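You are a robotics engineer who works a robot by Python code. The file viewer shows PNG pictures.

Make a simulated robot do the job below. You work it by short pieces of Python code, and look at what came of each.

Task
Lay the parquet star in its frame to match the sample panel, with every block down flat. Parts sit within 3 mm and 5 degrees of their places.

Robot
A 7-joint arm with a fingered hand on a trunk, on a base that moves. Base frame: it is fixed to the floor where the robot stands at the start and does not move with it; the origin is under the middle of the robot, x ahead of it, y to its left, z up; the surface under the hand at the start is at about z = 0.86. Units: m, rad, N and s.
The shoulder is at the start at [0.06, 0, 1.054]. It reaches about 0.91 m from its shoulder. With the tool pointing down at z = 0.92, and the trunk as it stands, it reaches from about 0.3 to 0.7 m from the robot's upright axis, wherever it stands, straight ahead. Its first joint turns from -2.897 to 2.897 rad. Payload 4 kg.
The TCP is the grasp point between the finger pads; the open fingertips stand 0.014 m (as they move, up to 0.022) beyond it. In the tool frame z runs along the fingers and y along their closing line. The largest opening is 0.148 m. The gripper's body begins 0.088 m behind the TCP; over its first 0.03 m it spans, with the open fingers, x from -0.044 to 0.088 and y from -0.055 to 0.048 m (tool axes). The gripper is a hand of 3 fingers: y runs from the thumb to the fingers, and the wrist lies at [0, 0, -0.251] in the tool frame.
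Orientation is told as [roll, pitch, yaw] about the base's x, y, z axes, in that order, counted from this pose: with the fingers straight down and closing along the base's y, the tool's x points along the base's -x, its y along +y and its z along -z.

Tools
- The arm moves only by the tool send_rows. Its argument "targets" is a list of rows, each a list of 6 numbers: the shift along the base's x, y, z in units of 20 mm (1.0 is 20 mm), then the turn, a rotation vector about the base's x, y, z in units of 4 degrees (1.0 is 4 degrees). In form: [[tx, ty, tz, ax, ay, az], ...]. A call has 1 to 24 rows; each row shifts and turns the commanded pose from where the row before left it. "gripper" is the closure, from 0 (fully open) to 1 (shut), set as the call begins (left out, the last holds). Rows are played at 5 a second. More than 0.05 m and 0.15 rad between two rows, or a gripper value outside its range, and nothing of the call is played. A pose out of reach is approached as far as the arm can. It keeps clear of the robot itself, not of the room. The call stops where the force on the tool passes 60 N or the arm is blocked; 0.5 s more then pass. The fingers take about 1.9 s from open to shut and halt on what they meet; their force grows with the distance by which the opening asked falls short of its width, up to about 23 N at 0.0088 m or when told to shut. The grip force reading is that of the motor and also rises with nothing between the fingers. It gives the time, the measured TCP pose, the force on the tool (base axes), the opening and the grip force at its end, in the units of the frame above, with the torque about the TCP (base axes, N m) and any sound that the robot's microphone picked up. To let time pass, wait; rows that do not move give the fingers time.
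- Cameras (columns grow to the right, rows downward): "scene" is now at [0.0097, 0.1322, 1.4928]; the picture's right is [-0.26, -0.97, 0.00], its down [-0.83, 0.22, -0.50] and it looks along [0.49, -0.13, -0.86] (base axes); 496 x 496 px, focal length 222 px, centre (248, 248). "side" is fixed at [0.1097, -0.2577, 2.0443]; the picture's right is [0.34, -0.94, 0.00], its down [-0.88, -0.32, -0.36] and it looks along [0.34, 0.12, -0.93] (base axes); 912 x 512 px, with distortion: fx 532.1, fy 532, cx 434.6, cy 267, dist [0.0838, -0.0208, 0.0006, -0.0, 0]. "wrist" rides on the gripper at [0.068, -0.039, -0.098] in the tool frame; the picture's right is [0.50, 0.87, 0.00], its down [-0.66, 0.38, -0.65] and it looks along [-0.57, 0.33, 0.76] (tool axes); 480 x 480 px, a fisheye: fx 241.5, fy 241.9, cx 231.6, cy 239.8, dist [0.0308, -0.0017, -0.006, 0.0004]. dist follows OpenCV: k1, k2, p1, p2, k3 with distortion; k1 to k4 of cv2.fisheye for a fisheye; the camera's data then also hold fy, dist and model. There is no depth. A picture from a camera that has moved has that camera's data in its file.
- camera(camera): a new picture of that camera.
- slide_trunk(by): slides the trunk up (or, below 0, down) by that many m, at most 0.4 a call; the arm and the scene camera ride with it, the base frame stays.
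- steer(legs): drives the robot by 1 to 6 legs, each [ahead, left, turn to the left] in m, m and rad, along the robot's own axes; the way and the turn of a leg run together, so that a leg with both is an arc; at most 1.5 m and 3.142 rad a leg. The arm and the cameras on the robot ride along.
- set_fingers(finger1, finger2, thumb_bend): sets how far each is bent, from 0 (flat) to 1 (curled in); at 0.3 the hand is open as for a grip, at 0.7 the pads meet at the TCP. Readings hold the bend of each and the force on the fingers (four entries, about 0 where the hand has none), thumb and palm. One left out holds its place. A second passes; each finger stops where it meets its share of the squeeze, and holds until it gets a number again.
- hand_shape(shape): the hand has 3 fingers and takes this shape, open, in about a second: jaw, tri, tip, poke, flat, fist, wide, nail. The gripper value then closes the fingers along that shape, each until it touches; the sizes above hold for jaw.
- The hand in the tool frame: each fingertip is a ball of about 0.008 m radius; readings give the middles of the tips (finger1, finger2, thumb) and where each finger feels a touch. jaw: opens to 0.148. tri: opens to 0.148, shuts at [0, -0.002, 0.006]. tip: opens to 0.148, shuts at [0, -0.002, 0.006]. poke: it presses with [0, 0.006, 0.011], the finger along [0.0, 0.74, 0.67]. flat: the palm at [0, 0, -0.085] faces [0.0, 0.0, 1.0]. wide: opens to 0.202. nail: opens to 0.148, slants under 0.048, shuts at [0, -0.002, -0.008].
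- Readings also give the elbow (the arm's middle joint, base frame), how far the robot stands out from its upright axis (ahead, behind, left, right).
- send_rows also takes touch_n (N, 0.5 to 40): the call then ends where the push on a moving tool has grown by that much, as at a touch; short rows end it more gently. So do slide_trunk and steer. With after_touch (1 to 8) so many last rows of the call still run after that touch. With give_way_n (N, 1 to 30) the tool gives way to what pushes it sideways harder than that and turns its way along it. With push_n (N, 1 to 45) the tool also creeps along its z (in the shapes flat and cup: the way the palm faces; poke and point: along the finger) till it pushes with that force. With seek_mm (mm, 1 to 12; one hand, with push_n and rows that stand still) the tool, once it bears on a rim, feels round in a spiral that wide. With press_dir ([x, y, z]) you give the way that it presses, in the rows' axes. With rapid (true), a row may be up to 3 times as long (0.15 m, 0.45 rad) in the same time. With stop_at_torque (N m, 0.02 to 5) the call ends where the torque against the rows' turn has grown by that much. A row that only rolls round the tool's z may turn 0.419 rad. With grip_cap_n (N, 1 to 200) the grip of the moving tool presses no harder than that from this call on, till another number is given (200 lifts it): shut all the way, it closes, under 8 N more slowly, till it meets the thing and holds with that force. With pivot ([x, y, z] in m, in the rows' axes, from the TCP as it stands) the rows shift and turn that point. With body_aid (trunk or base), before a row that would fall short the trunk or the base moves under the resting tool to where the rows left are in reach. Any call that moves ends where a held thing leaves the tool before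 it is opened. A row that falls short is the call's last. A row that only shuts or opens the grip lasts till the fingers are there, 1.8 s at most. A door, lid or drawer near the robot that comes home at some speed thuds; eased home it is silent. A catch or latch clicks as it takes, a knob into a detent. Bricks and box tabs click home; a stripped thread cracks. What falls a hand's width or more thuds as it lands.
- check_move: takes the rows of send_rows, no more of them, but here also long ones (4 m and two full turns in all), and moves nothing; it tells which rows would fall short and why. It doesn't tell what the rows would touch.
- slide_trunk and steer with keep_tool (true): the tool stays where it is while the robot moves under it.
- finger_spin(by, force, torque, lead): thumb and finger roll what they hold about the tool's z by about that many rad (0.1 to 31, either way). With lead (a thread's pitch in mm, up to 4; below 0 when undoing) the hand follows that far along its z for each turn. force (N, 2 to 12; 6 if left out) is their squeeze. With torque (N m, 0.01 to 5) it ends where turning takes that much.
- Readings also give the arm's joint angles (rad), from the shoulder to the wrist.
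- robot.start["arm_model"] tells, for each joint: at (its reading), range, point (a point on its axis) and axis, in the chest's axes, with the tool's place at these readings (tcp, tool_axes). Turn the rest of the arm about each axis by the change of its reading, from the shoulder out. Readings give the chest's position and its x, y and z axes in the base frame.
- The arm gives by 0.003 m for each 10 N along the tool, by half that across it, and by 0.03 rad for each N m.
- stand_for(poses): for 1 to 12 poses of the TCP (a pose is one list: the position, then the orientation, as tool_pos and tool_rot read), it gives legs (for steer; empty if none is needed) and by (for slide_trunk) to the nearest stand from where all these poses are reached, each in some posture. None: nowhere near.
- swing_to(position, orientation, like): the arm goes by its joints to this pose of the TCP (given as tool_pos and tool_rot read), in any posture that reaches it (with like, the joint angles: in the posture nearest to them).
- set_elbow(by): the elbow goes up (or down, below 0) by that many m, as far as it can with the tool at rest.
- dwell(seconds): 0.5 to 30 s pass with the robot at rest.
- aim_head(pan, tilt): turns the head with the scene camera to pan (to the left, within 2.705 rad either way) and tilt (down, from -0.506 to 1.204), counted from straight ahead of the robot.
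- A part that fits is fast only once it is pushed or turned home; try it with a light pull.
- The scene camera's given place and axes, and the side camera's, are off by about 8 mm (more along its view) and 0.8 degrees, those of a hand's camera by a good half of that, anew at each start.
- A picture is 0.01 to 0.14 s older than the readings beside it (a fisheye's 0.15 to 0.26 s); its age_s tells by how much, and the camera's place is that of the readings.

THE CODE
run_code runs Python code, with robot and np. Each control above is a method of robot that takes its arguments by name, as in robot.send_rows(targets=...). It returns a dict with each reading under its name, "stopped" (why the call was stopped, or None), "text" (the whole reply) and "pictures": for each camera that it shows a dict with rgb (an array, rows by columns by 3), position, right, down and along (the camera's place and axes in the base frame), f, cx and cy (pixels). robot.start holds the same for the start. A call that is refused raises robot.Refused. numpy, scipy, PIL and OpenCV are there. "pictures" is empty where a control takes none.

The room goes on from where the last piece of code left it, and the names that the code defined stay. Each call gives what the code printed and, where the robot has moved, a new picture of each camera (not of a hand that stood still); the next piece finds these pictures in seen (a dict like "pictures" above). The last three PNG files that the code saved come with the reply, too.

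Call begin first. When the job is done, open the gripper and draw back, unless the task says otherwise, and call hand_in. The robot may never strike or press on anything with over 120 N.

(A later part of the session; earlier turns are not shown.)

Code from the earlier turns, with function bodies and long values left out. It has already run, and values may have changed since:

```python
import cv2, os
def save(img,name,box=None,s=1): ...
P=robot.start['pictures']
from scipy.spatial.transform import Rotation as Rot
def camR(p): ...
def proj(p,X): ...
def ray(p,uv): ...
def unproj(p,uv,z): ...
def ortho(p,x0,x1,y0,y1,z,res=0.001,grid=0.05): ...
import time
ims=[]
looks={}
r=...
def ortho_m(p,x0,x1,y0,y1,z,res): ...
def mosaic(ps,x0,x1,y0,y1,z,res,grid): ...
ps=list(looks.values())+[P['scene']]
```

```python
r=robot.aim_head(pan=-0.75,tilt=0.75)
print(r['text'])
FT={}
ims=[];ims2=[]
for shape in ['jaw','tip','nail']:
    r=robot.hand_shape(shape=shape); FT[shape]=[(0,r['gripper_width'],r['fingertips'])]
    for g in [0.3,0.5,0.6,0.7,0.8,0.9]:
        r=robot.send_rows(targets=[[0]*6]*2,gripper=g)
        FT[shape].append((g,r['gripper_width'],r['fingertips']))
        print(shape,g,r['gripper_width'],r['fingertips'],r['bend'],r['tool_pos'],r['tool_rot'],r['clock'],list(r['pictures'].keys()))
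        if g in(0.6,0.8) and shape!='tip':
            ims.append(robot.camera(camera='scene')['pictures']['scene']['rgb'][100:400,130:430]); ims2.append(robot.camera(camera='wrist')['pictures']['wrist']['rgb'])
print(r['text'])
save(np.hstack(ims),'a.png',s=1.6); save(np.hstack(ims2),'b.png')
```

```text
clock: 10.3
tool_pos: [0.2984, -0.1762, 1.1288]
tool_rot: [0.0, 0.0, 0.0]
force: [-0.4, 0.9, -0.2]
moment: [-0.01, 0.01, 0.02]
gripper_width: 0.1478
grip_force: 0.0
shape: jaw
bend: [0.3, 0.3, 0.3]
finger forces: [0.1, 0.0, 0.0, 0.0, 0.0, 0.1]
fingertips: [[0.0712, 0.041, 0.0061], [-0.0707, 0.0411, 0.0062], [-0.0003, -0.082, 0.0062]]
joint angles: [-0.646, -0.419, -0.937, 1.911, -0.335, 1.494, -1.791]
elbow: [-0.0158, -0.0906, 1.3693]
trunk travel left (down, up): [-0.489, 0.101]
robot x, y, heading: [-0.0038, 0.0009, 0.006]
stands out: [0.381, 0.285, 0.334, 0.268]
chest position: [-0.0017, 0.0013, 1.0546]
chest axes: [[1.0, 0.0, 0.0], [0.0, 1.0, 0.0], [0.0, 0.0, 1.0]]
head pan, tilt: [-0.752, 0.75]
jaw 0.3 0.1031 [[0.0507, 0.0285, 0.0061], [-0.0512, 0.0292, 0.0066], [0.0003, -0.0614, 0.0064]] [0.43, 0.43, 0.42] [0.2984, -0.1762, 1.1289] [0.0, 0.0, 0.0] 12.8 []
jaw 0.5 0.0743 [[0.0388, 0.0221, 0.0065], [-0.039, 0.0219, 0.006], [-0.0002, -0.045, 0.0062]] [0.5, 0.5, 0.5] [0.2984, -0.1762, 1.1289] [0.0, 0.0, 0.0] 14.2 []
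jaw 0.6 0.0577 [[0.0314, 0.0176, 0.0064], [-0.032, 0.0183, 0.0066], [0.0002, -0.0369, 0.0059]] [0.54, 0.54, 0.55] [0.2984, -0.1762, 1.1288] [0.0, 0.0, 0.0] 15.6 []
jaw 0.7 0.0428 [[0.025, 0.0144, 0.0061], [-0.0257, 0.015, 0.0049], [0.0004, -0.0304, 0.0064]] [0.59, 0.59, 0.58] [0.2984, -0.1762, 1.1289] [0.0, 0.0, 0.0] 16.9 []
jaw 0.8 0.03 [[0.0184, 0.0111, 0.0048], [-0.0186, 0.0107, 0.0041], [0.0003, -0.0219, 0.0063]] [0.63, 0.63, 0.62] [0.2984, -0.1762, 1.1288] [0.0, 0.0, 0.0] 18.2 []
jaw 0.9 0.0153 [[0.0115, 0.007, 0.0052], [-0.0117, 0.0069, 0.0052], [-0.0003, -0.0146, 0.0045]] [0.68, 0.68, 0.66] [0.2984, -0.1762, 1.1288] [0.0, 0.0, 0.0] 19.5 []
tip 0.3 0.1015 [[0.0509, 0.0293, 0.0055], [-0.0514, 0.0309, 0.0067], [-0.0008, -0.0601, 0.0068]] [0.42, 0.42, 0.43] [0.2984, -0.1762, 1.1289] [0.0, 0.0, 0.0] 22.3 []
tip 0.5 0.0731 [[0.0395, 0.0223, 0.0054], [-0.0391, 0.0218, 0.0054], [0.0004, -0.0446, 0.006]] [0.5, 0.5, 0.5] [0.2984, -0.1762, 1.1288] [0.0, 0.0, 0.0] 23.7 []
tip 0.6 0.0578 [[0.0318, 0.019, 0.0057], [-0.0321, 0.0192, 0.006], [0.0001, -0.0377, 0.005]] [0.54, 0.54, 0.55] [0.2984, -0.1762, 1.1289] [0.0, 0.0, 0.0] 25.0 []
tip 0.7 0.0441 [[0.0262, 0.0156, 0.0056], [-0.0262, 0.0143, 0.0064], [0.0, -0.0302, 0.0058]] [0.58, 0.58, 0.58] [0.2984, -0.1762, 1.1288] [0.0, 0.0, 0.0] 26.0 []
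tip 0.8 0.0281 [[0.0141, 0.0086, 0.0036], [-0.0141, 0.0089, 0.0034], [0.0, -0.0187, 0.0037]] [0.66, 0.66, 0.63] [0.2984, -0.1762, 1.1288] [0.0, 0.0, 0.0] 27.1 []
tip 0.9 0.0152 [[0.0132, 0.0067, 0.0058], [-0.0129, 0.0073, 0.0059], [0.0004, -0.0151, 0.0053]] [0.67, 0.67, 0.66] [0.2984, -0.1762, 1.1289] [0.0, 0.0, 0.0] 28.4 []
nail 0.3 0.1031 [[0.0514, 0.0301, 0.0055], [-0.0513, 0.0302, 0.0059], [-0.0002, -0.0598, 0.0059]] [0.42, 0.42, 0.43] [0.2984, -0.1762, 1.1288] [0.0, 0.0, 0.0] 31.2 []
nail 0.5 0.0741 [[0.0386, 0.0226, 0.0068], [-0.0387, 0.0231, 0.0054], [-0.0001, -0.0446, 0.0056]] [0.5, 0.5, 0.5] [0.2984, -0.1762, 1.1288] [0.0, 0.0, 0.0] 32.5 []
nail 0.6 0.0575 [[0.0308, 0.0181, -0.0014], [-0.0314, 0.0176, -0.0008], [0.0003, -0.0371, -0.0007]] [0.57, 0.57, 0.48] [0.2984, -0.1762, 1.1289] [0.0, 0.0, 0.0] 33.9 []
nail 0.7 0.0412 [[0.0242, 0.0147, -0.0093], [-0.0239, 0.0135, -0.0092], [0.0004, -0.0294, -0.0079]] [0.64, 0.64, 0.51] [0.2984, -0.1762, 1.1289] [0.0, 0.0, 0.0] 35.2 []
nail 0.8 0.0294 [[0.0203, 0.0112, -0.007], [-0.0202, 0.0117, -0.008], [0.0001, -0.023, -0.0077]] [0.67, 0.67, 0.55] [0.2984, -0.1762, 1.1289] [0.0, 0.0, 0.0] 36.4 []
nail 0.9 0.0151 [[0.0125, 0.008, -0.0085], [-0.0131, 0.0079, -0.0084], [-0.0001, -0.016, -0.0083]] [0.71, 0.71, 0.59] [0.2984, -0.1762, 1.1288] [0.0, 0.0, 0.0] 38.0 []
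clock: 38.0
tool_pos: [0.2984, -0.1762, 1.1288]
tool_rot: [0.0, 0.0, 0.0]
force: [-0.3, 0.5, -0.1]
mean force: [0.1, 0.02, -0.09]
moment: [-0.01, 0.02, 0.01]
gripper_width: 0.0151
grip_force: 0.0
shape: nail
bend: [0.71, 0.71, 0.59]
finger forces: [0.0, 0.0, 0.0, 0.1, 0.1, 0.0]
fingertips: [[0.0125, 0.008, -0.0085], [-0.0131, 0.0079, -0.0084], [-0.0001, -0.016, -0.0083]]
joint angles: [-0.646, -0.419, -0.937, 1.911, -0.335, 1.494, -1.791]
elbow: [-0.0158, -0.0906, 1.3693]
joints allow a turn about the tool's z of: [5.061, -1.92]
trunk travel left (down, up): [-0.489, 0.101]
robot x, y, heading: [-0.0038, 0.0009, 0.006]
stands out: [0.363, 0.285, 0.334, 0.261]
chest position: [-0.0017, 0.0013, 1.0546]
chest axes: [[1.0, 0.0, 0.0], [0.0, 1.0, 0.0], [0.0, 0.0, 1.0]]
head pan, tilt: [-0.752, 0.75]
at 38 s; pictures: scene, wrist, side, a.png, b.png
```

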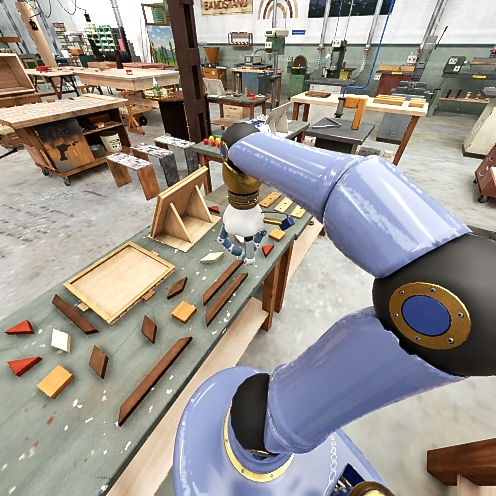

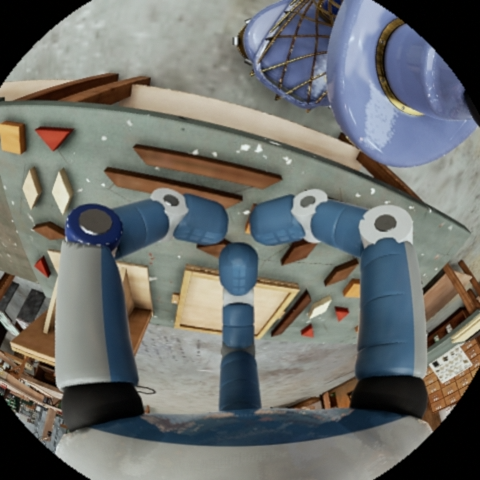

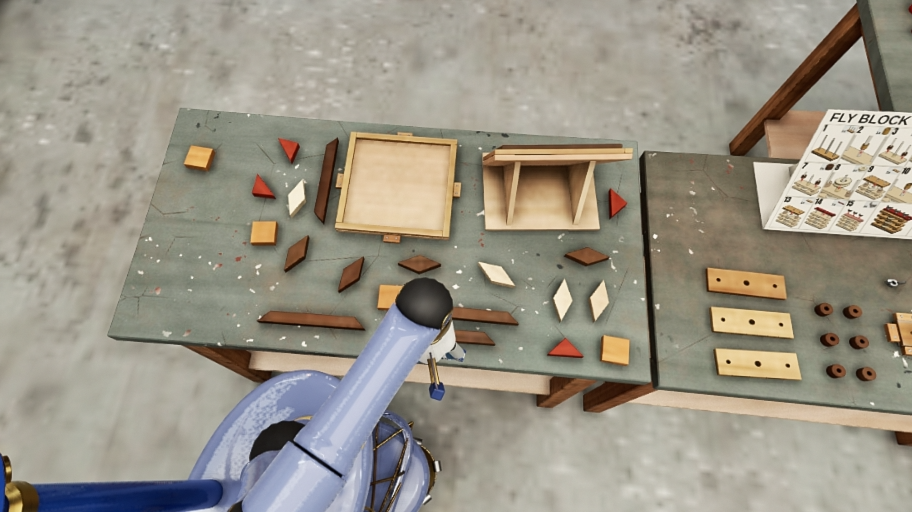

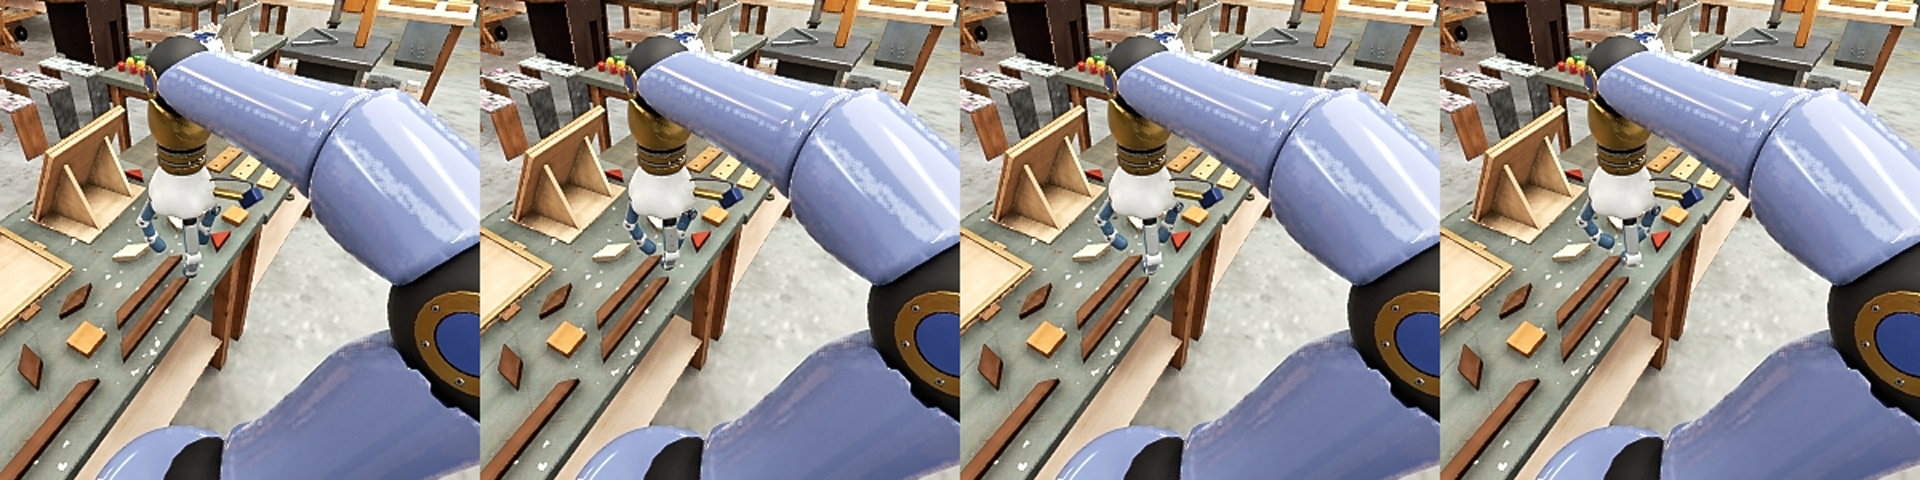

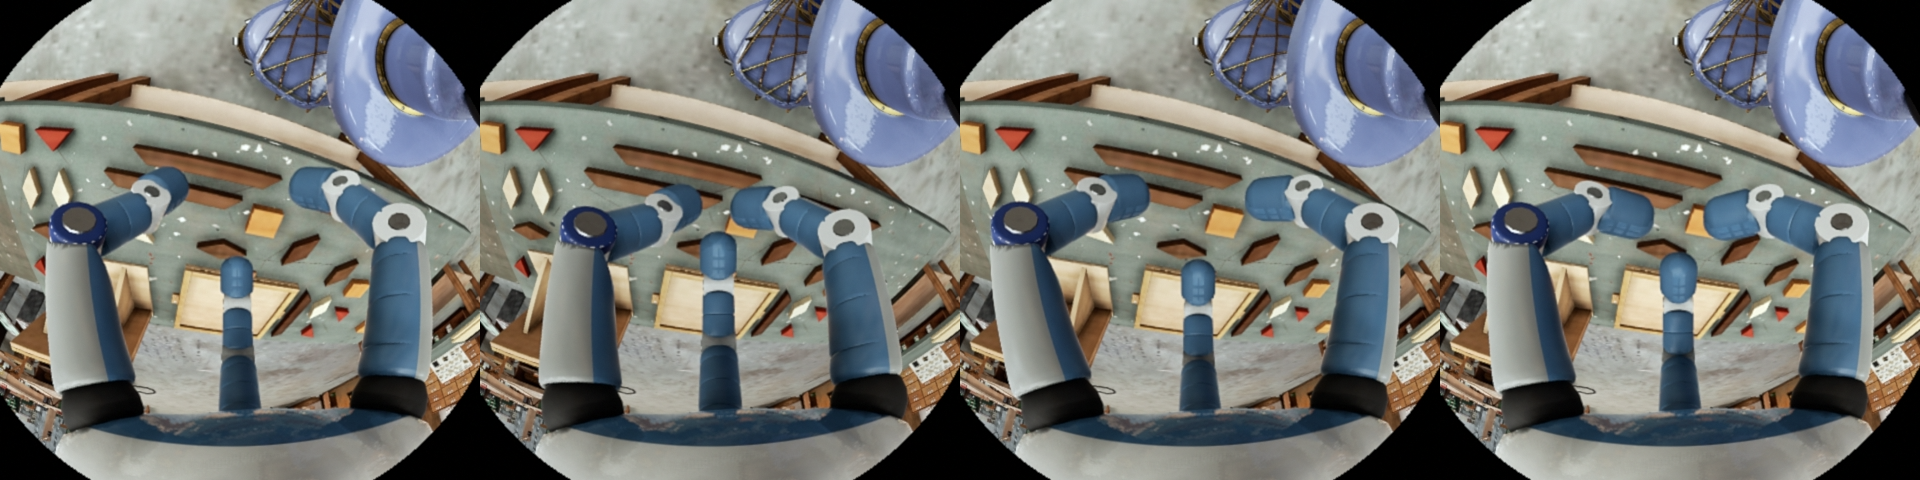

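```python
R0=np.diag([-1.,1,-1])
def Rof(rpy): return Rot.from_euler('xyz',rpy).as_matrix()@R0
S={'r':r}
def upd(r):
    S['r']=r
    if r.get('stopped'): print('STOPPED:',r['stopped'])
    return r
def pose():
    r=S['r']; return np.array(r['tool_pos']),Rof(r['tool_rot'])
def yawnow(): return S['r']['tool_rot'][2]
def wrap(a): return (a+np.pi)%(2*np.pi)-np.pi
def mkrows(dp,rv,step=0.03,astep=0.13,nmin=1):
    dp=np.array(dp,float); rv=np.array(rv,float)
    n=int(max(nmin,np.ceil(np.linalg.norm(dp)/step-1e-9),np.ceil(np.linalg.norm(rv)/astep-1e-9)))
    return [list(dp/n/0.02)+list(rv/n/np.radians(4))]*n
def play(rows,**kw):
    for i in range(0,len(rows),24):
        r=upd(robot.send_rows(targets=[[float(v) for v in x] for x in rows[i:i+24]],**kw))
        if r.get('stopped'): break
    return r
def rel(dp=(0,0,0),dyaw=0,step=0.03,astep=0.13,hold=0,**kw):
    return play(mkrows(dp,[0,0,dyaw],step,astep)+[[0]*6]*hold,**kw)
def goto(p,yaw=None,step=0.03,astep=0.13,dyaw=None,R=None,**kw):
    p0,Rc=pose()
    if R is None:
        y0=yawnow()
        if dyaw is None: dyaw=0 if yaw is None else wrap(yaw-y0)
        rv=np.array([0,0,dyaw]); tilt=Rot.from_matrix(Rof([0,0,y0])@Rc.T).as_rotvec()
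        rows=mkrows(np.array(p)-p0,rv,step,astep)
        if np.linalg.norm(tilt)>0.012: rows=mkrows([0,0,0],tilt,step,astep)+rows
    else:
        rows=mkrows(np.array(p)-p0,Rot.from_matrix(R@Rc.T).as_rotvec(),step,astep)
    return play(rows,**kw)
def st(r=None):
    r=r or S['r']
    print('pos',r['tool_pos'],'rot',r['tool_rot'],'F',r.get('mean force',r['force']),'w',r['gripper_width'],'ff',r['finger forces'][:5],'q',r['joint angles'])
PICS=[]
def snap(cam='wrist',wait=0.5):
    if wait: upd(robot.dwell(seconds=wait))
    p=robot.camera(camera=cam)['pictures'][cam]
    p['tool']=pose(); p['tips']=np.array(S['r']['fingertips']); p['id']=len(PICS); p['q']=S['r']['joint angles']; p['base']=S['r']['robot x, y, heading']; PICS.append(p); return p
upd(robot.hand_shape(shape='jaw'))
goto([0.42,-0.03,1.0],0); st(); a=snap(); st()
goto([0.43,-0.03,0.93],0); st(); b=snap(); st()
print(a['position'],b['position'],b['right'],b['down'],b['along'])
save(np.hstack([a['rgb'],b['rgb']]),'a.png',s=2)
```

```text
pos [0.4202, -0.0301, 1.0007] rot [-0.002, 0.002, 0.0] F [-0.7, 1.0, 0.6] w 0.1476 ff [0.1, 0.0, 0.0, 0.0, 0.1] q [-0.806, 0.143, -0.958, 2.025, 0.133, 1.04, -1.784]
pos [0.4202, -0.0301, 1.0004] rot [0.0, 0.0, 0.0] F [0.14, 0.37, 0.27] w 0.1476 ff [0.0, 0.1, 0.0, 0.0, 0.1] q [-0.806, 0.14, -0.958, 2.026, 0.134, 1.037, -1.785]
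pos [0.4297, -0.0308, 0.9302] rot [0.0, 0.0, 0.0] F [-0.4, -0.1, -0.3] w 0.1476 ff [0.0, 0.0, 0.0, 0.0, 0.0] q [-0.695, 0.33, -0.895, 2.101, 0.342, 0.859, -1.972]
pos [0.4296, -0.0309, 0.9303] rot [0.0, 0.0, 0.0] F [0.03, -0.02, 0.14] w 0.1476 ff [0.0, 0.1, 0.0, 0.1, 0.0] q [-0.695, 0.33, -0.895, 2.103, 0.34, 0.857, -1.972]
[ 0.3532 -0.0695  1.0982] [ 0.3604 -0.0701  1.0277] [-0.4988  0.8666  0.0014] [0.6562 0.3766 0.6539] [ 0.5661  0.3271 -0.7566]
at 43 s; pictures: scene, wrist, side, a.png
```

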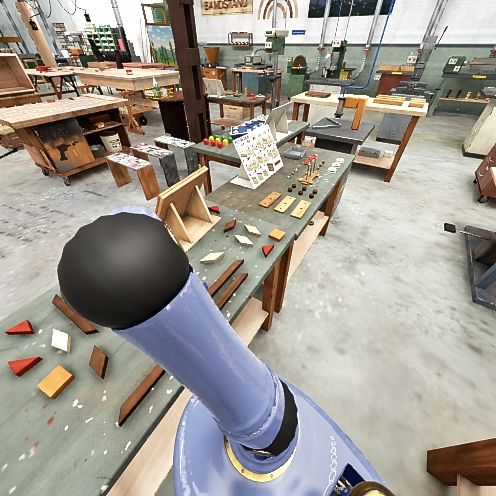

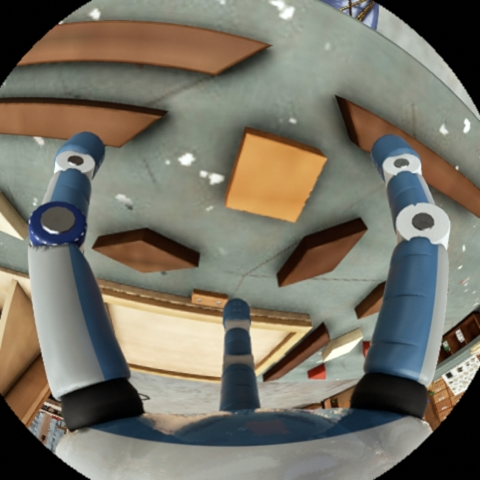

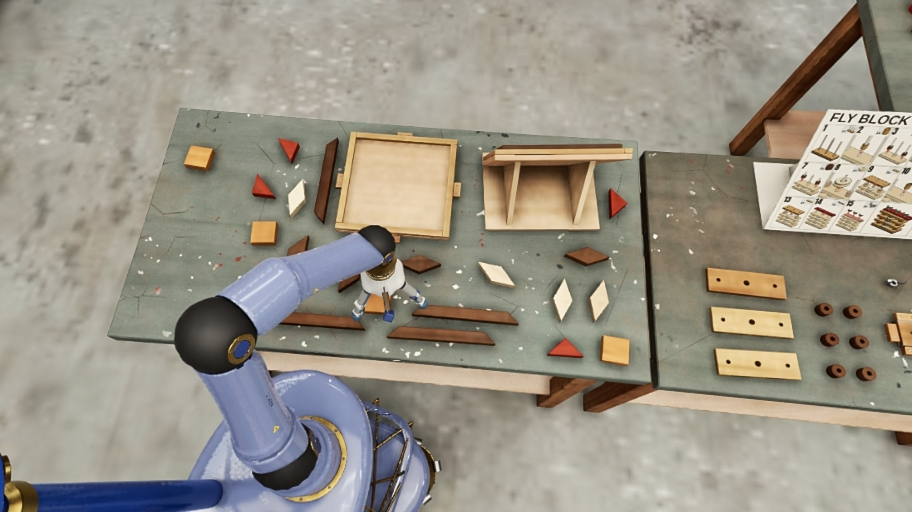

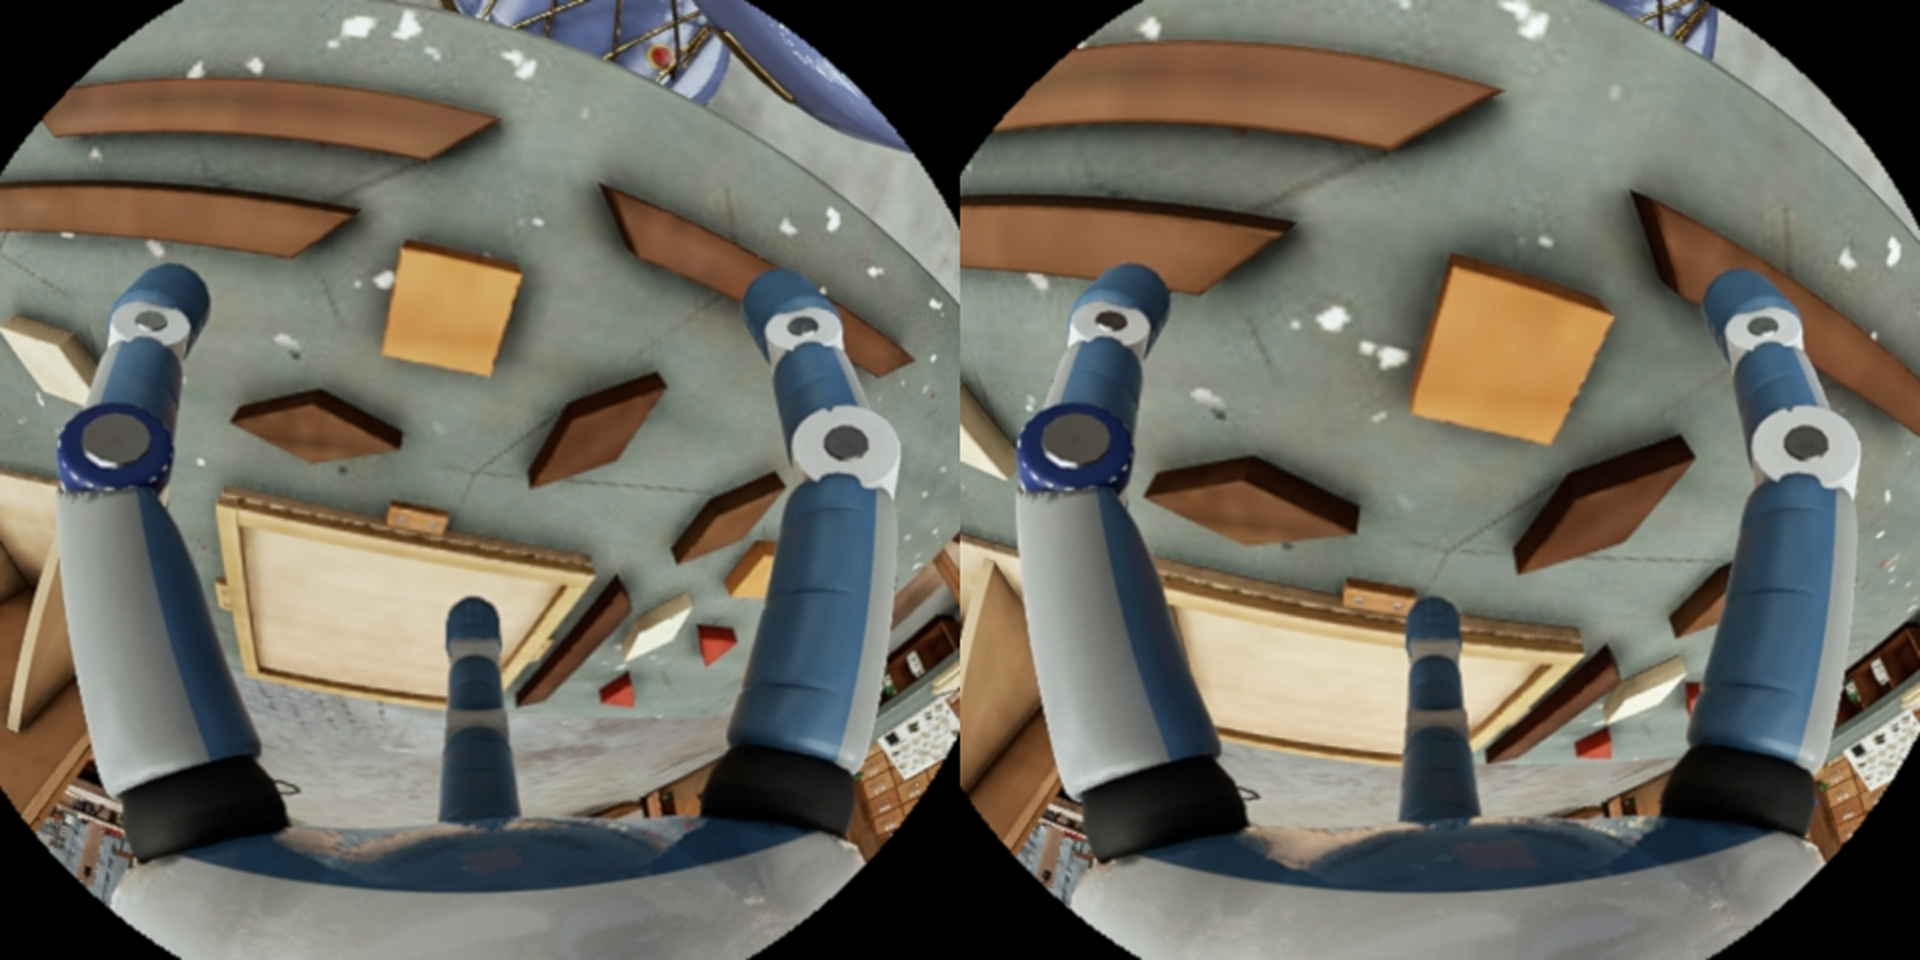

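```python
CAL=[a,b]
goto([0.44,0.0,0.95],dyaw=0.7); CAL.append(snap()); st()
for i in range(6):
    z=[0.92,0.98][i%2]
    goto([0.45,0.0,z],dyaw=-0.8 if i else -1.5); CAL.append(snap()); st()
save(np.vstack([np.hstack([c['rgb'] for c in CAL[1:5]]),np.hstack([c['rgb'] for c in CAL[5:9]])]),'a.png')
print(S['r']['text'])
```

```text
pos [0.4405, 0.0008, 0.9505] rot [-0.004, 0.001, 0.699] F [-0.2, -0.01, -0.09] w 0.1476 ff [0.1, 0.1, 0.0, 0.0, 0.1] q [-0.634, 0.269, -0.716, 2.042, 0.218, 0.904, -2.471]
pos [0.4498, 0.0, 0.9203] rot [0.001, -0.002, -0.798] F [0.04, 0.13, -0.23] w 0.1476 ff [0.0, 0.0, 0.0, 0.1, 0.0] q [-0.838, 0.468, -1.012, 2.046, 0.508, 0.901, -1.229]
pos [0.4497, 0.0008, 0.9795] rot [0.002, -0.001, -1.602] F [-0.02, 0.13, 0.21] w 0.1476 ff [0.0, 0.0, 0.1, 0.1, 0.0] q [-1.063, 0.511, -1.344, 1.963, 0.562, 1.117, -0.487]
pos [0.4498, -0.001, 0.9199] rot [-0.001, -0.004, -2.4] F [0.31, 0.12, -0.29] w 0.1476 ff [0.0, 0.1, 0.1, 0.0, 0.0] q [-1.021, 0.745, -1.361, 2.04, 0.838, 1.096, 0.087]
pos [0.4494, -0.0006, 0.9781] rot [0.002, 0.003, 3.086] F [0.25, 0.16, -0.01] w 0.1476 ff [0.0, 0.0, 0.0, 0.1, 0.0] q [-1.11, 0.848, -1.623, 1.963, 0.876, 1.349, 0.833]
pos [0.4492, -0.0004, 0.9206] rot [-0.003, -0.003, 2.281] F [0.02, -0.06, -0.05] w 0.1476 ff [0.0, 0.0, 0.0, 0.1, 0.0] q [-1.061, 1.049, -1.593, 2.04, 1.093, 1.363, 1.497]
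pos [0.451, 0.0022, 0.981] rot [0.002, -0.005, 1.484] F [-0.27, -0.29, 0.12] w 0.1476 ff [0.0, 0.1, 0.0, 0.0, 0.0] q [-1.061, 1.121, -1.791, 1.951, 1.073, 1.593, 2.283]
clock: 60.3
tool_pos: [0.451, 0.0022, 0.981]
tool_rot: [0.002, -0.005, 1.484]
force: [-0.1, 0.1, 0.2]
mean force: [-0.27, -0.29, 0.12]
moment: [0.0, -0.03, 0.01]
gripper_width: 0.1476
grip_force: 0.1
shape: jaw
bend: [0.3, 0.3, 0.3]
finger forces: [0.0, 0.1, 0.0, 0.0, 0.0, 0.1]
fingertips: [[0.0711, 0.0409, 0.0063], [-0.0707, 0.0411, 0.0064], [-0.0003, -0.082, 0.0057]]
joint angles: [-1.061, 1.121, -1.791, 1.951, 1.073, 1.593, 2.283]
elbow: [0.2361, 0.2415, 1.2088]
trunk travel left (down, up): [-0.489, 0.101]
robot x, y, heading: [-0.0038, 0.0009, 0.006]
stands out: [0.543, 0.285, 0.334, 0.261]
chest position: [0.0007, 0.0003, 1.0532]
chest axes: [[1.0, 0.0, -0.0001], [0.0, 1.0, -0.0001], [0.0001, 0.0001, 1.0]]
head pan, tilt: [-0.752, 0.75]
at 60 s; pictures: scene, wrist, side, a.png
```

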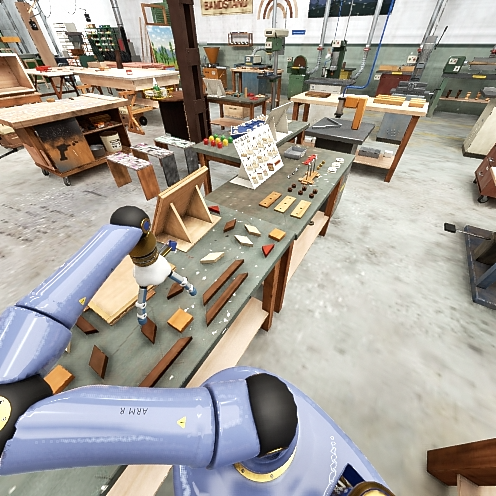

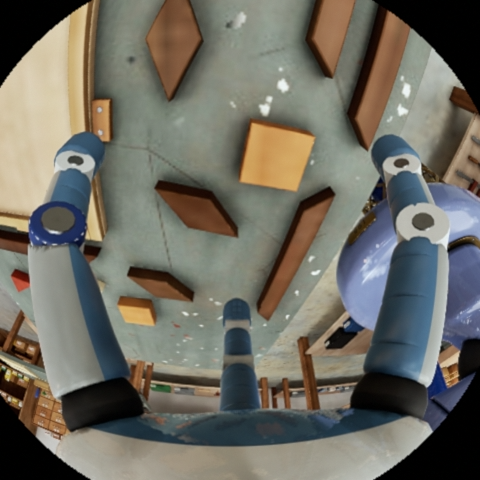

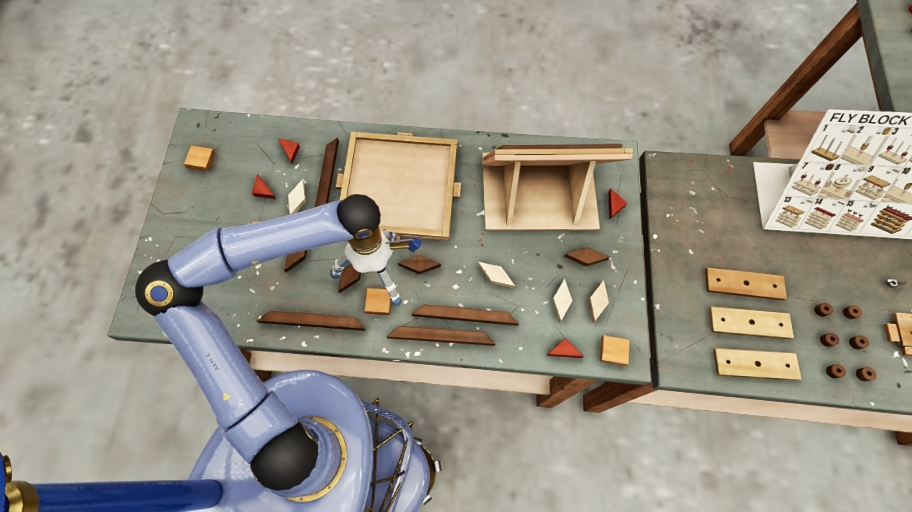

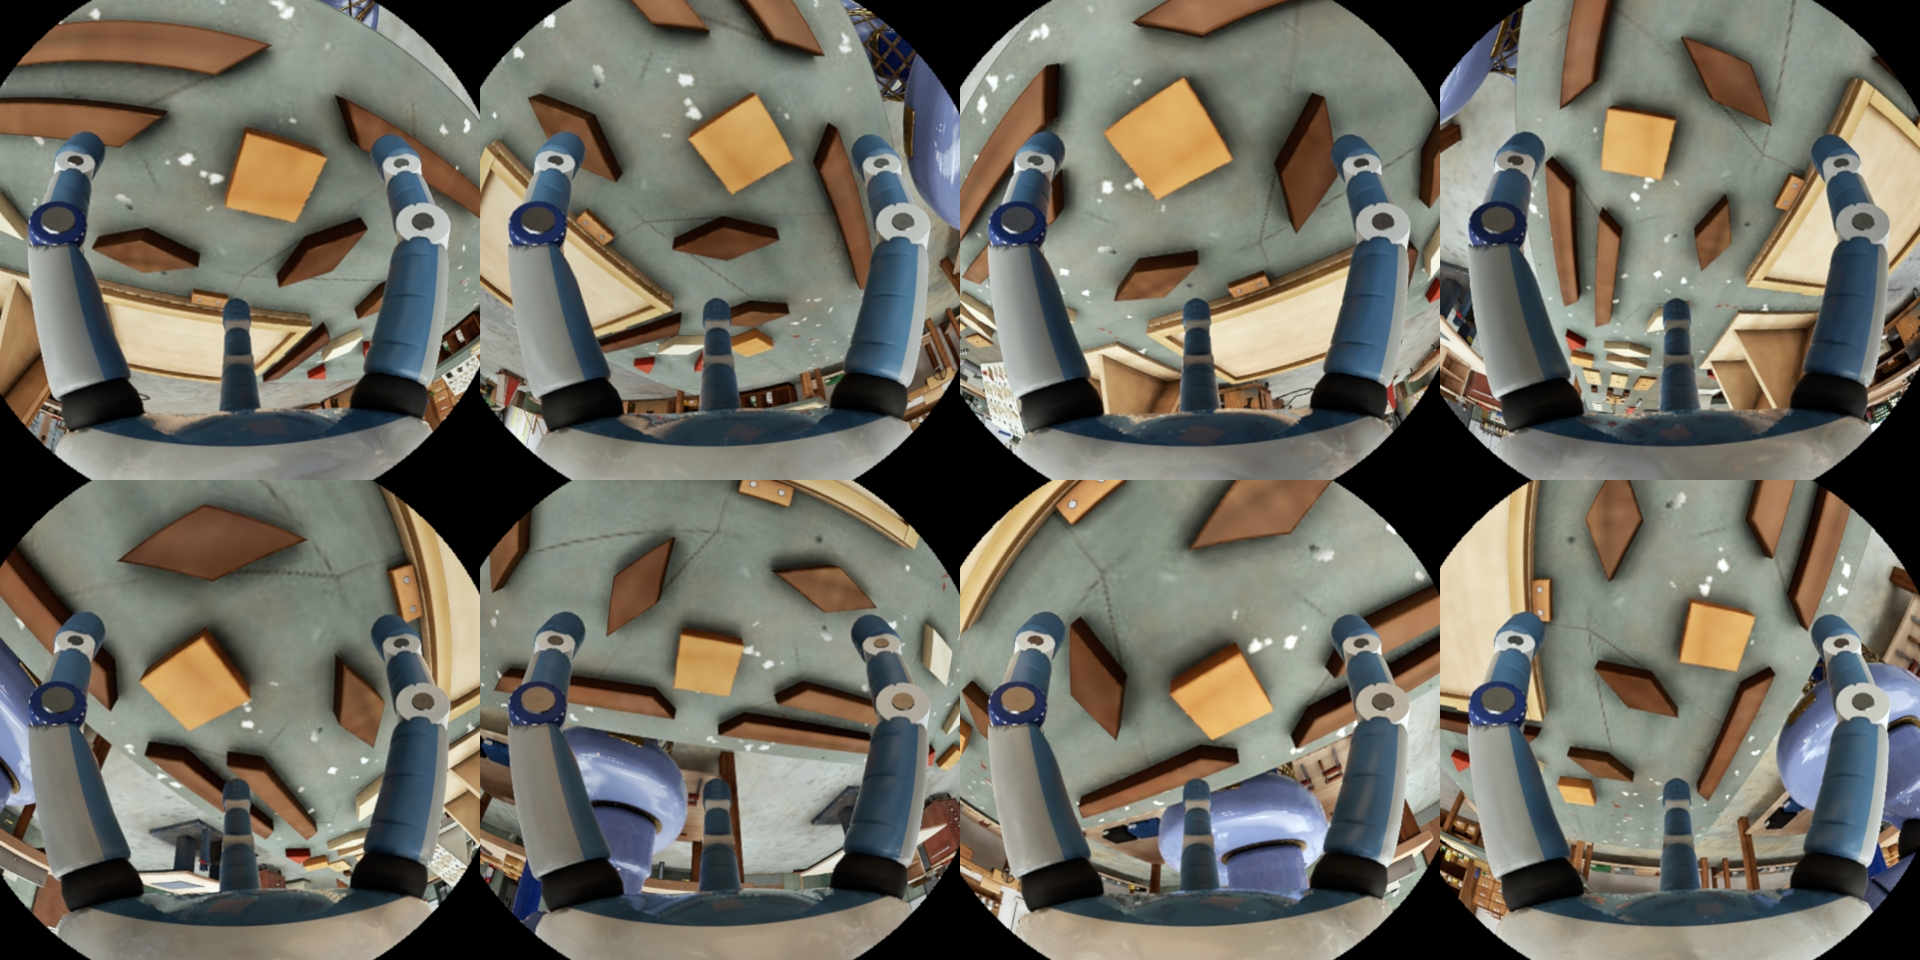

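```python
from scipy.optimize import least_squares
from scipy.ndimage import map_coordinates, gaussian_filter
D2=np.radians
DIM={'sq':0.056,'rh':0.056,'tr':0.056,'L':0.243,'W':0.025,'h':0.016,'z0':0.86}
def poly(kind,D=None):
    D=D or DIM
    if kind=='sq': a=D['sq']/2; return np.array([[-a,-a],[a,-a],[a,a],[-a,a]])
    if kind=='rh': a=D['rh']; c,s=a*np.cos(np.pi/8),a*np.sin(np.pi/8); return np.array([[c,0],[0,s],[-c,0],[0,-s]])
    if kind=='tr': a=D['tr']/np.sqrt(2); return np.array([[-a,0],[a,0],[0,a]])
    if kind=='st': L,W=D['L']/2,D['W']; return np.array([[-L,-W/2],[L,-W/2],[L-W,W/2],[-L+W,W/2]])
def rot2(t): return np.array([[np.cos(t),-np.sin(t)],[np.sin(t),np.cos(t)]])
PC={'SQa':('sq',0.435,-0.033,15),'SQb':('sq',0.483,0.317,18),'SQc':('sq',0.613,0.562,10),'SQd':('sq',0.491,-0.545,7),
'D1':('rh',0.457,0.219,-5),'D2':('rh',0.453,0.077,-11),'D3':('rh',0.531,-0.0645,-70.7),'D4':('rh',0.688,-0.43,-72.6),
'C1':('rh',0.593,0.282,8.6),'C2':('rh',0.571,-0.2445,73),'C3':('rh',0.562,-0.4055,9),'C4':('rh',0.59,-0.483,2),
'T1':('tr',0.707,0.37,-129),'T2':('tr',0.597,0.369,56),'T3':('tr',0.439,-0.444,-77),'T4':('tr',0.842,-0.449,-160),
'S1':('st',0.321,0.116,-75),'S2':('st',0.385,-0.174,-75),'S3':('st',0.45,-0.21,-75),'S4':('st',0.668,0.238,15)}
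PC={k:{'kind':v[0],'p':np.array([v[1],v[2],D2(v[3])]),'zb':None} for k,v in PC.items()}
def verts(kind,p,z,D=None):
    V=poly(kind,D)@rot2(p[2]).T+p[:2]; return np.c_[V,np.full(len(V),z)]
def drawpoly(im,cam,V,col,s=1,off=(0,0),closed=True):
    n=len(V)
    for i in range(n if closed else n-1):
        t=np.linspace(0,1,16)[:,None]; uv=(proj(cam,V[i]*(1-t)+V[(i+1)%n]*t)+0.5-np.array(off))*s-0.5
        cv2.polylines(im,[np.round(uv*16).astype(np.int32)],False,col,1,cv2.LINE_AA,4)
# nominal hand-eye from the given data
Tt=[];Rt=[]
for c in CAL:
    p,R=c['tool']; Tt.append(R.T@(c['position']-p)); Rt.append(R.T@camR(c))
print(np.round(Tt,4)); print(np.round([Rot.from_matrix(x@Rt[0].T).as_rotvec() for x in Rt],4))
HE0=(np.mean(Tt,0),Rot.from_matrix(Rt).mean().as_matrix())
ims=[]
for c in CAL[:8]:
    ims.append(ortho(c,0.33,0.58,-0.125,0.125,0.876,0.0005,0.05))
save(np.vstack([np.hstack(ims[:4]),np.hstack(ims[4:])]),'a.png')
```

```text
[[ 0.067  -0.0394 -0.0978]
 [ 0.0692 -0.0392 -0.0974]
 [ 0.0679 -0.04   -0.0969]
 [ 0.0678 -0.0391 -0.097 ]
 [ 0.0669 -0.0375 -0.0977]
 [ 0.0691 -0.0384 -0.0976]
 [ 0.0683 -0.0386 -0.1003]
 [ 0.0683 -0.0411 -0.0987]
 [ 0.0674 -0.041  -0.0977]]
[[ 0.      0.      0.    ]
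 [-0.0021  0.0003  0.0008]
 [-0.      0.0001 -0.0029]
 [ 0.0006  0.0004  0.0005]
 [-0.0015  0.0023 -0.0039]
 [-0.0004  0.0015 -0.0035]
 [-0.0023  0.     -0.0006]
 [-0.0021 -0.      0.0006]
 [ 0.0005  0.0009 -0.0005]]
at 60 s; pictures: a.png
```

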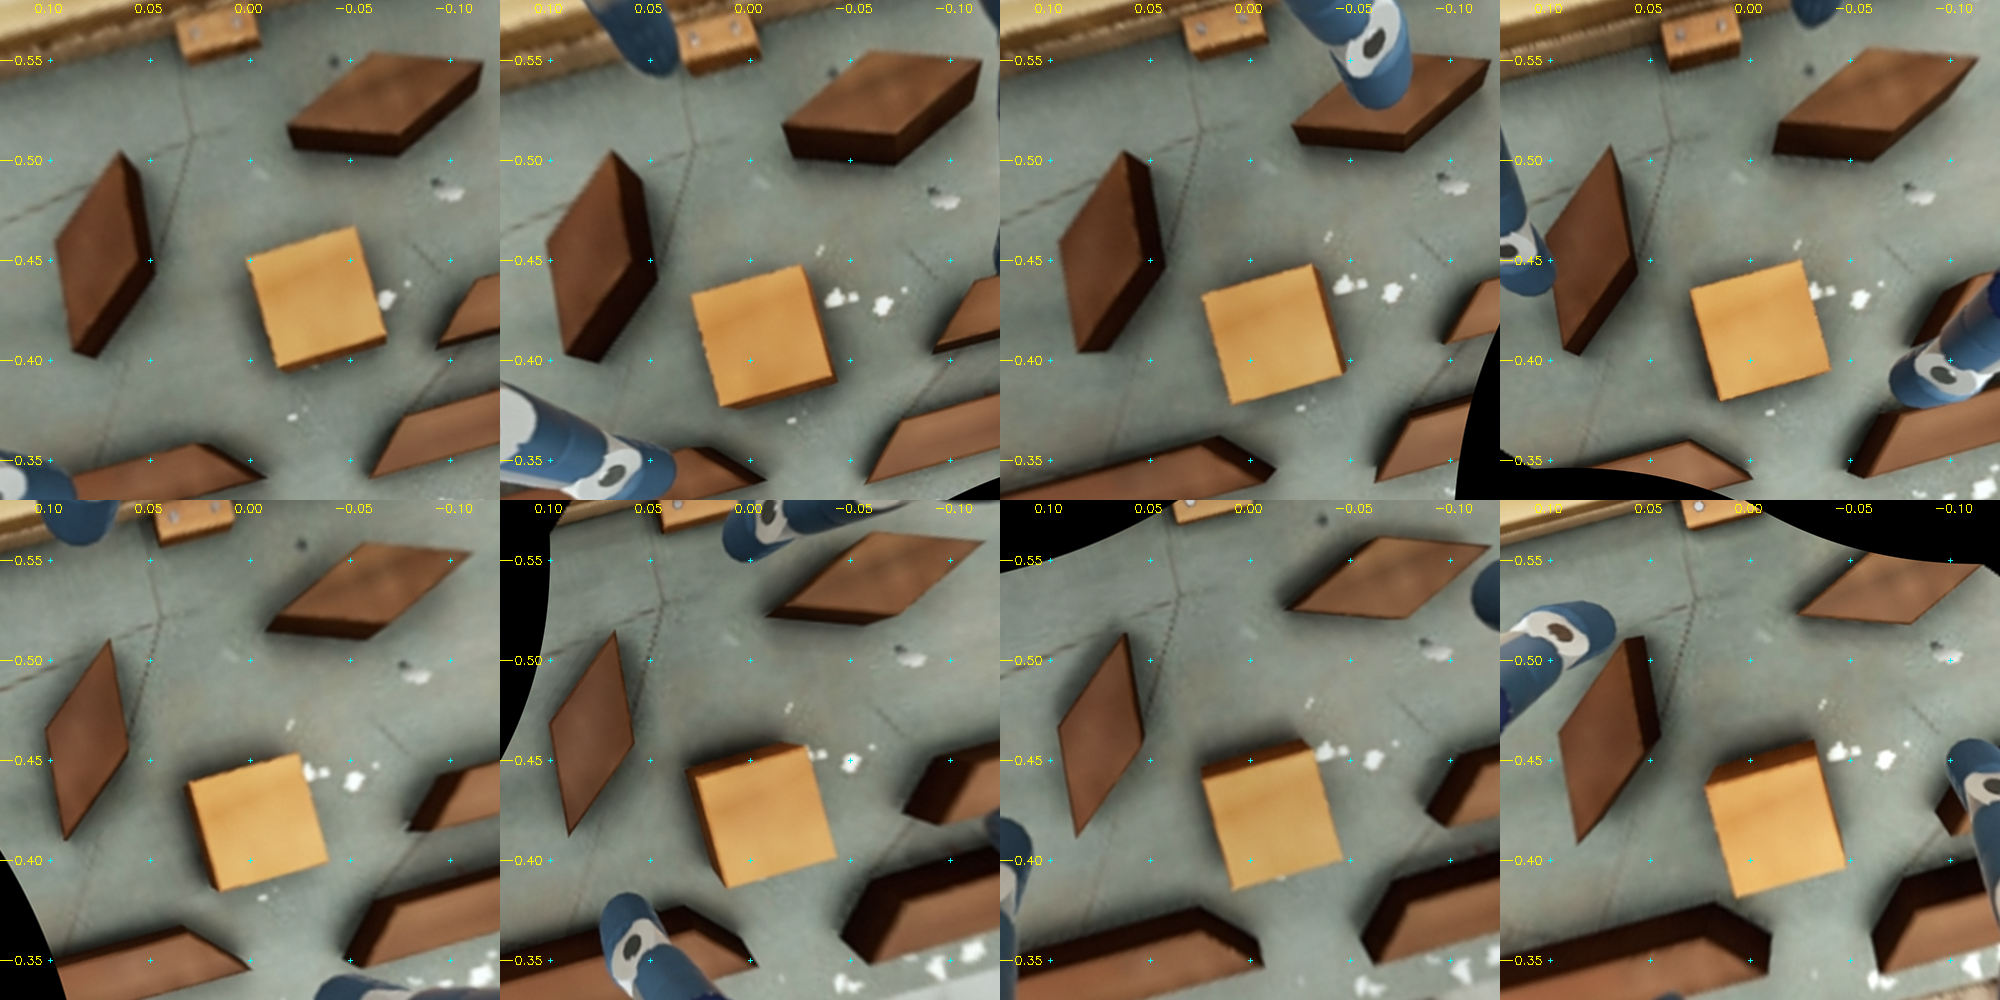

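```python
HE={'t':HE0[0].copy(),'R':HE0[1].copy()}
def toolest(c):
    # blend of the two noisy readings (tool pose, camera pose)
    if 'tb' not in c:
        p,R=c['tool']; R2=camR(c)@HE0[1].T
        Rm=Rot.from_matrix([R,R2]).mean().as_matrix(); p2=c['position']-Rm@HE0[0]
        c['tb']=((p+p2)/2,Rm)
    return c['tb']
def mkcam(c,d=None,he=None):
    he=he or HE
    p,R=toolest(c)
    if d is None: d=c.get('d')
    if d is not None: p=p+d[:3]; R=Rot.from_rotvec(d[3:]).as_matrix()@R
    Rc=R@he['R']
    return dict(c,position=p+R@he['t'],right=Rc[:,0],down=Rc[:,1],along=Rc[:,2],tp=p,tR=R)
def fimg(c):
    if 'fim' not in c:
        f=c['rgb'].astype(np.float32); c['fim']=np.stack([gaussian_filter(f[...,k],0.6) for k in range(3)],-1)
    return c['fim']
def samp(f,uv):
    sh=uv.shape[:-1]; u=uv.reshape(-1,2).astype(np.float32)
    return np.stack([map_coordinates(f[...,k],[u[:,1],u[:,0]],order=1,mode='nearest') for k in range(3)],-1).reshape(sh+(3,))
def fmask(c):
    # hand mask (True = hidden)
    if 'fm' in c: return c['fm']
    im=c['rgb'].astype(int); m=np.zeros((480,480),np.uint8)
    if c.get('model')!='fisheye':
        c['fm']=np.zeros(im.shape[:2],bool); return c['fm']
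    cam=dict(c,position=HE['t'],right=HE['R'][:,0],down=HE['R'][:,1],along=HE['R'][:,2])
    for tip in c['tips']:
        rr=np.hypot(tip[0],tip[1]); u=np.array([tip[0],tip[1]])/rr
        kr=np.interp(rr,[0.02,0.04,0.082],[0.056,0.060,0.0675]); kz=np.interp(rr,[0.02,0.04,0.082],[-0.032,-0.036,-0.040])
        ch=[(np.r_[u*0.036,-0.088],0.0135),(np.r_[u*kr,kz],0.0125),(np.array(tip),0.0088)]
        for (A,ra),(B,rb) in zip(ch[:-1],ch[1:]):
            for t in np.linspace(0,1,25):
                X=A*(1-t)+B*t; rad=ra*(1-t)+rb*t; uv=proj(cam,X); d=np.linalg.norm(X-HE['t'])
                cv2.circle(m,(int(round(uv[0])),int(round(uv[1]))),int(round(245*np.arcsin(min(rad/d,1))+1)),1,-1)
    m[400:]=1
    blue=((im[...,2]-im[...,0])>22)&((im[...,2]-im[...,1])>6)
    m|=cv2.dilate(cv2.morphologyEx(blue.astype(np.uint8),cv2.MORPH_OPEN,np.ones((3,3),np.uint8)),np.ones((5,5),np.uint8))
    yy,xx=np.mgrid[:480,:480]; m[np.hypot(xx-231.6,yy-239.8)>262]=1; m[:3]=1; m[:,:3]=1; m[:,-3:]=1
    c['fm']=m>0; return c['fm']
def hidden(c,uv):
    m=fmask(c); h,w=m.shape; u=np.round(uv).astype(int)
    out=(u[...,0]<0)|(u[...,0]>=w)|(u[...,1]<0)|(u[...,1]>=h)
    return out|m[np.clip(u[...,1],0,h-1),np.clip(u[...,0],0,w-1)]
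def edge_search(c,cam,X,Tn,Nin,rng=3.0,minG=6,sign=None):
    # X points, Tn tangents; returns measured uv, image normals, ok
    uv=proj(cam,X); tg=proj(cam,X+Tn*1e-4)-uv; tg/=np.linalg.norm(tg,axis=1)[:,None]+1e-12
    n=np.c_[-tg[:,1],tg[:,0]]; sg=np.sign(((proj(cam,X+Nin*1e-4)-uv)*n).sum(1)); n=n*sg[:,None]   # n points inward
    s=np.arange(-rng-1,rng+1.01,0.25); Q=uv[:,None]+n[:,None]*s[None,:,None]
    f=fimg(c); pr=(samp(f,Q)*2+samp(f,Q+tg[:,None])+samp(f,Q-tg[:,None]))/4
    dv=(pr[:,4:]-pr[:,:-4]); g=np.linalg.norm(dv,axis=-1); sm=s[2:-2]
    if sign is not None: g=np.maximum(dv@np.array(sign,float)/np.linalg.norm(sign),0)
    gw=g*np.exp(-0.5*(sm/(rng*0.9))**2)
    pk=np.zeros_like(g,bool); pk[:,1:-1]=(g[:,1:-1]>=g[:,2:])&(g[:,1:-1]>=g[:,:-2])
    k=np.argmax(np.where(pk,gw,0),1); k=np.clip(k,2,g.shape[1]-3); i=np.arange(len(k))
    a_,b_,c_=g[i,k-2],g[i,k],g[i,k+2]; den=a_-2*b_+c_
    off=sm[k]+np.clip(np.where(den<-1e-6,0.5*(a_-c_)/np.minimum(den,-1e-6),0),-1,1)*0.5
    m=uv+n*off[:,None]
    ok=pk[i,k]&(b_>minG)&~hidden(c,m)&~hidden(c,m+2*n)&~hidden(c,m-2*n)
    return m,n,ok,b_
def piece_samples(kind,sp=0.003,margin=0.003):
    V=poly(kind); out=[]
    for e in range(len(V)):
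        L=np.linalg.norm(V[(e+1)%len(V)]-V[e]); 
        for t in np.linspace(margin/L,1-margin/L,max(3,int(L/sp))): out.append((e,t))
    o=np.array(out); return o[:,0].astype(int),o[:,1]
def edge_pts(V,e,t):
    A=V[e];B=V[(e+1)%len(V)]; T=B-A; T=T/np.linalg.norm(T,axis=1)[:,None]
    return A+(B-A)*t[:,None],T,np.c_[-T[:,1],T[:,0],0*t]
def observe(c,cam,kind,p,zb,h,rng,bottom=True):
    e,t=piece_samples(kind); obs=[]
    Xt,T,N=edge_pts(verts(kind,p,zb+h),e,t); Xb=Xt-[0,0,h]
    face=((cam['position']-Xt)*-N).sum(1)>0
    ut=proj(cam,Xt); tg=proj(cam,Xt+T*1e-4)-ut; tg/=np.linalg.norm(tg,axis=1)[:,None]
    db=proj(cam,Xb)-ut; wid=np.abs(db[:,0]*tg[:,1]-db[:,1]*tg[:,0])
    front=((Xt-cam['position'])@cam['along'])/np.linalg.norm(Xt-cam['position'],axis=1)>0.5
    m,n,ok,g=edge_search(c,cam,Xt,T,N,rng); ok&=front&~(face&(wid<3.5)&(wid>0.5))
    obs.append((e[ok],t[ok],np.ones(ok.sum()),m[ok],n[ok]))
    if bottom:
        m,n,ok,g=edge_search(c,cam,Xb,T,N,rng); ok&=front&face&(wid>4)
        obs.append((e[ok],t[ok],np.zeros(ok.sum()),m[ok],n[ok]))
    return [np.concatenate(x) for x in zip(*obs)]
def resid(cam,kind,p,zb,h,ob,D=None):
    e,t,lv,m,n=ob
    if len(e)==0: return np.zeros(0)
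    X,_,_=edge_pts(verts(kind,p,zb,D),e,t); X=X+np.outer(lv*h,[0,0,1])
    return ((proj(cam,X)-m)*n).sum(1)
def overlay(c,cam,items,s=2,box=None):
    box=box or (0,0,c['rgb'].shape[1],c['rgb'].shape[0])
    im=cv2.resize(c['rgb'][box[1]:box[3],box[0]:box[2]],None,fx=s,fy=s,interpolation=cv2.INTER_CUBIC)
    for V,col in items: drawpoly(im,cam,V,col,s,box[:2])
    return im
PC['SQa']['p']=np.array([0.417,-0.010,D2(15)]); PC['D2']['p'][:2]=[0.459,0.077]; PC['D3']['p'][:2]=[0.538,-0.065]
ims=[]
for c in [CAL[1],CAL[5]]:
    im=overlay(c,mkcam(c),[(verts(v['kind'],v['p'],0.876),(0,255,0)) for k,v in PC.items() if k in('SQa','D2','D3','S1','S2','S3')])
    m=cv2.resize(fmask(c).astype(np.uint8),None,fx=2,fy=2,interpolation=0)>0; im[m]=im[m]*0.6+np.array([100,0,0]); ims.append(im)
save(np.hstack(ims),'a.png')
```

```text
at 60 s; pictures: a.png
```

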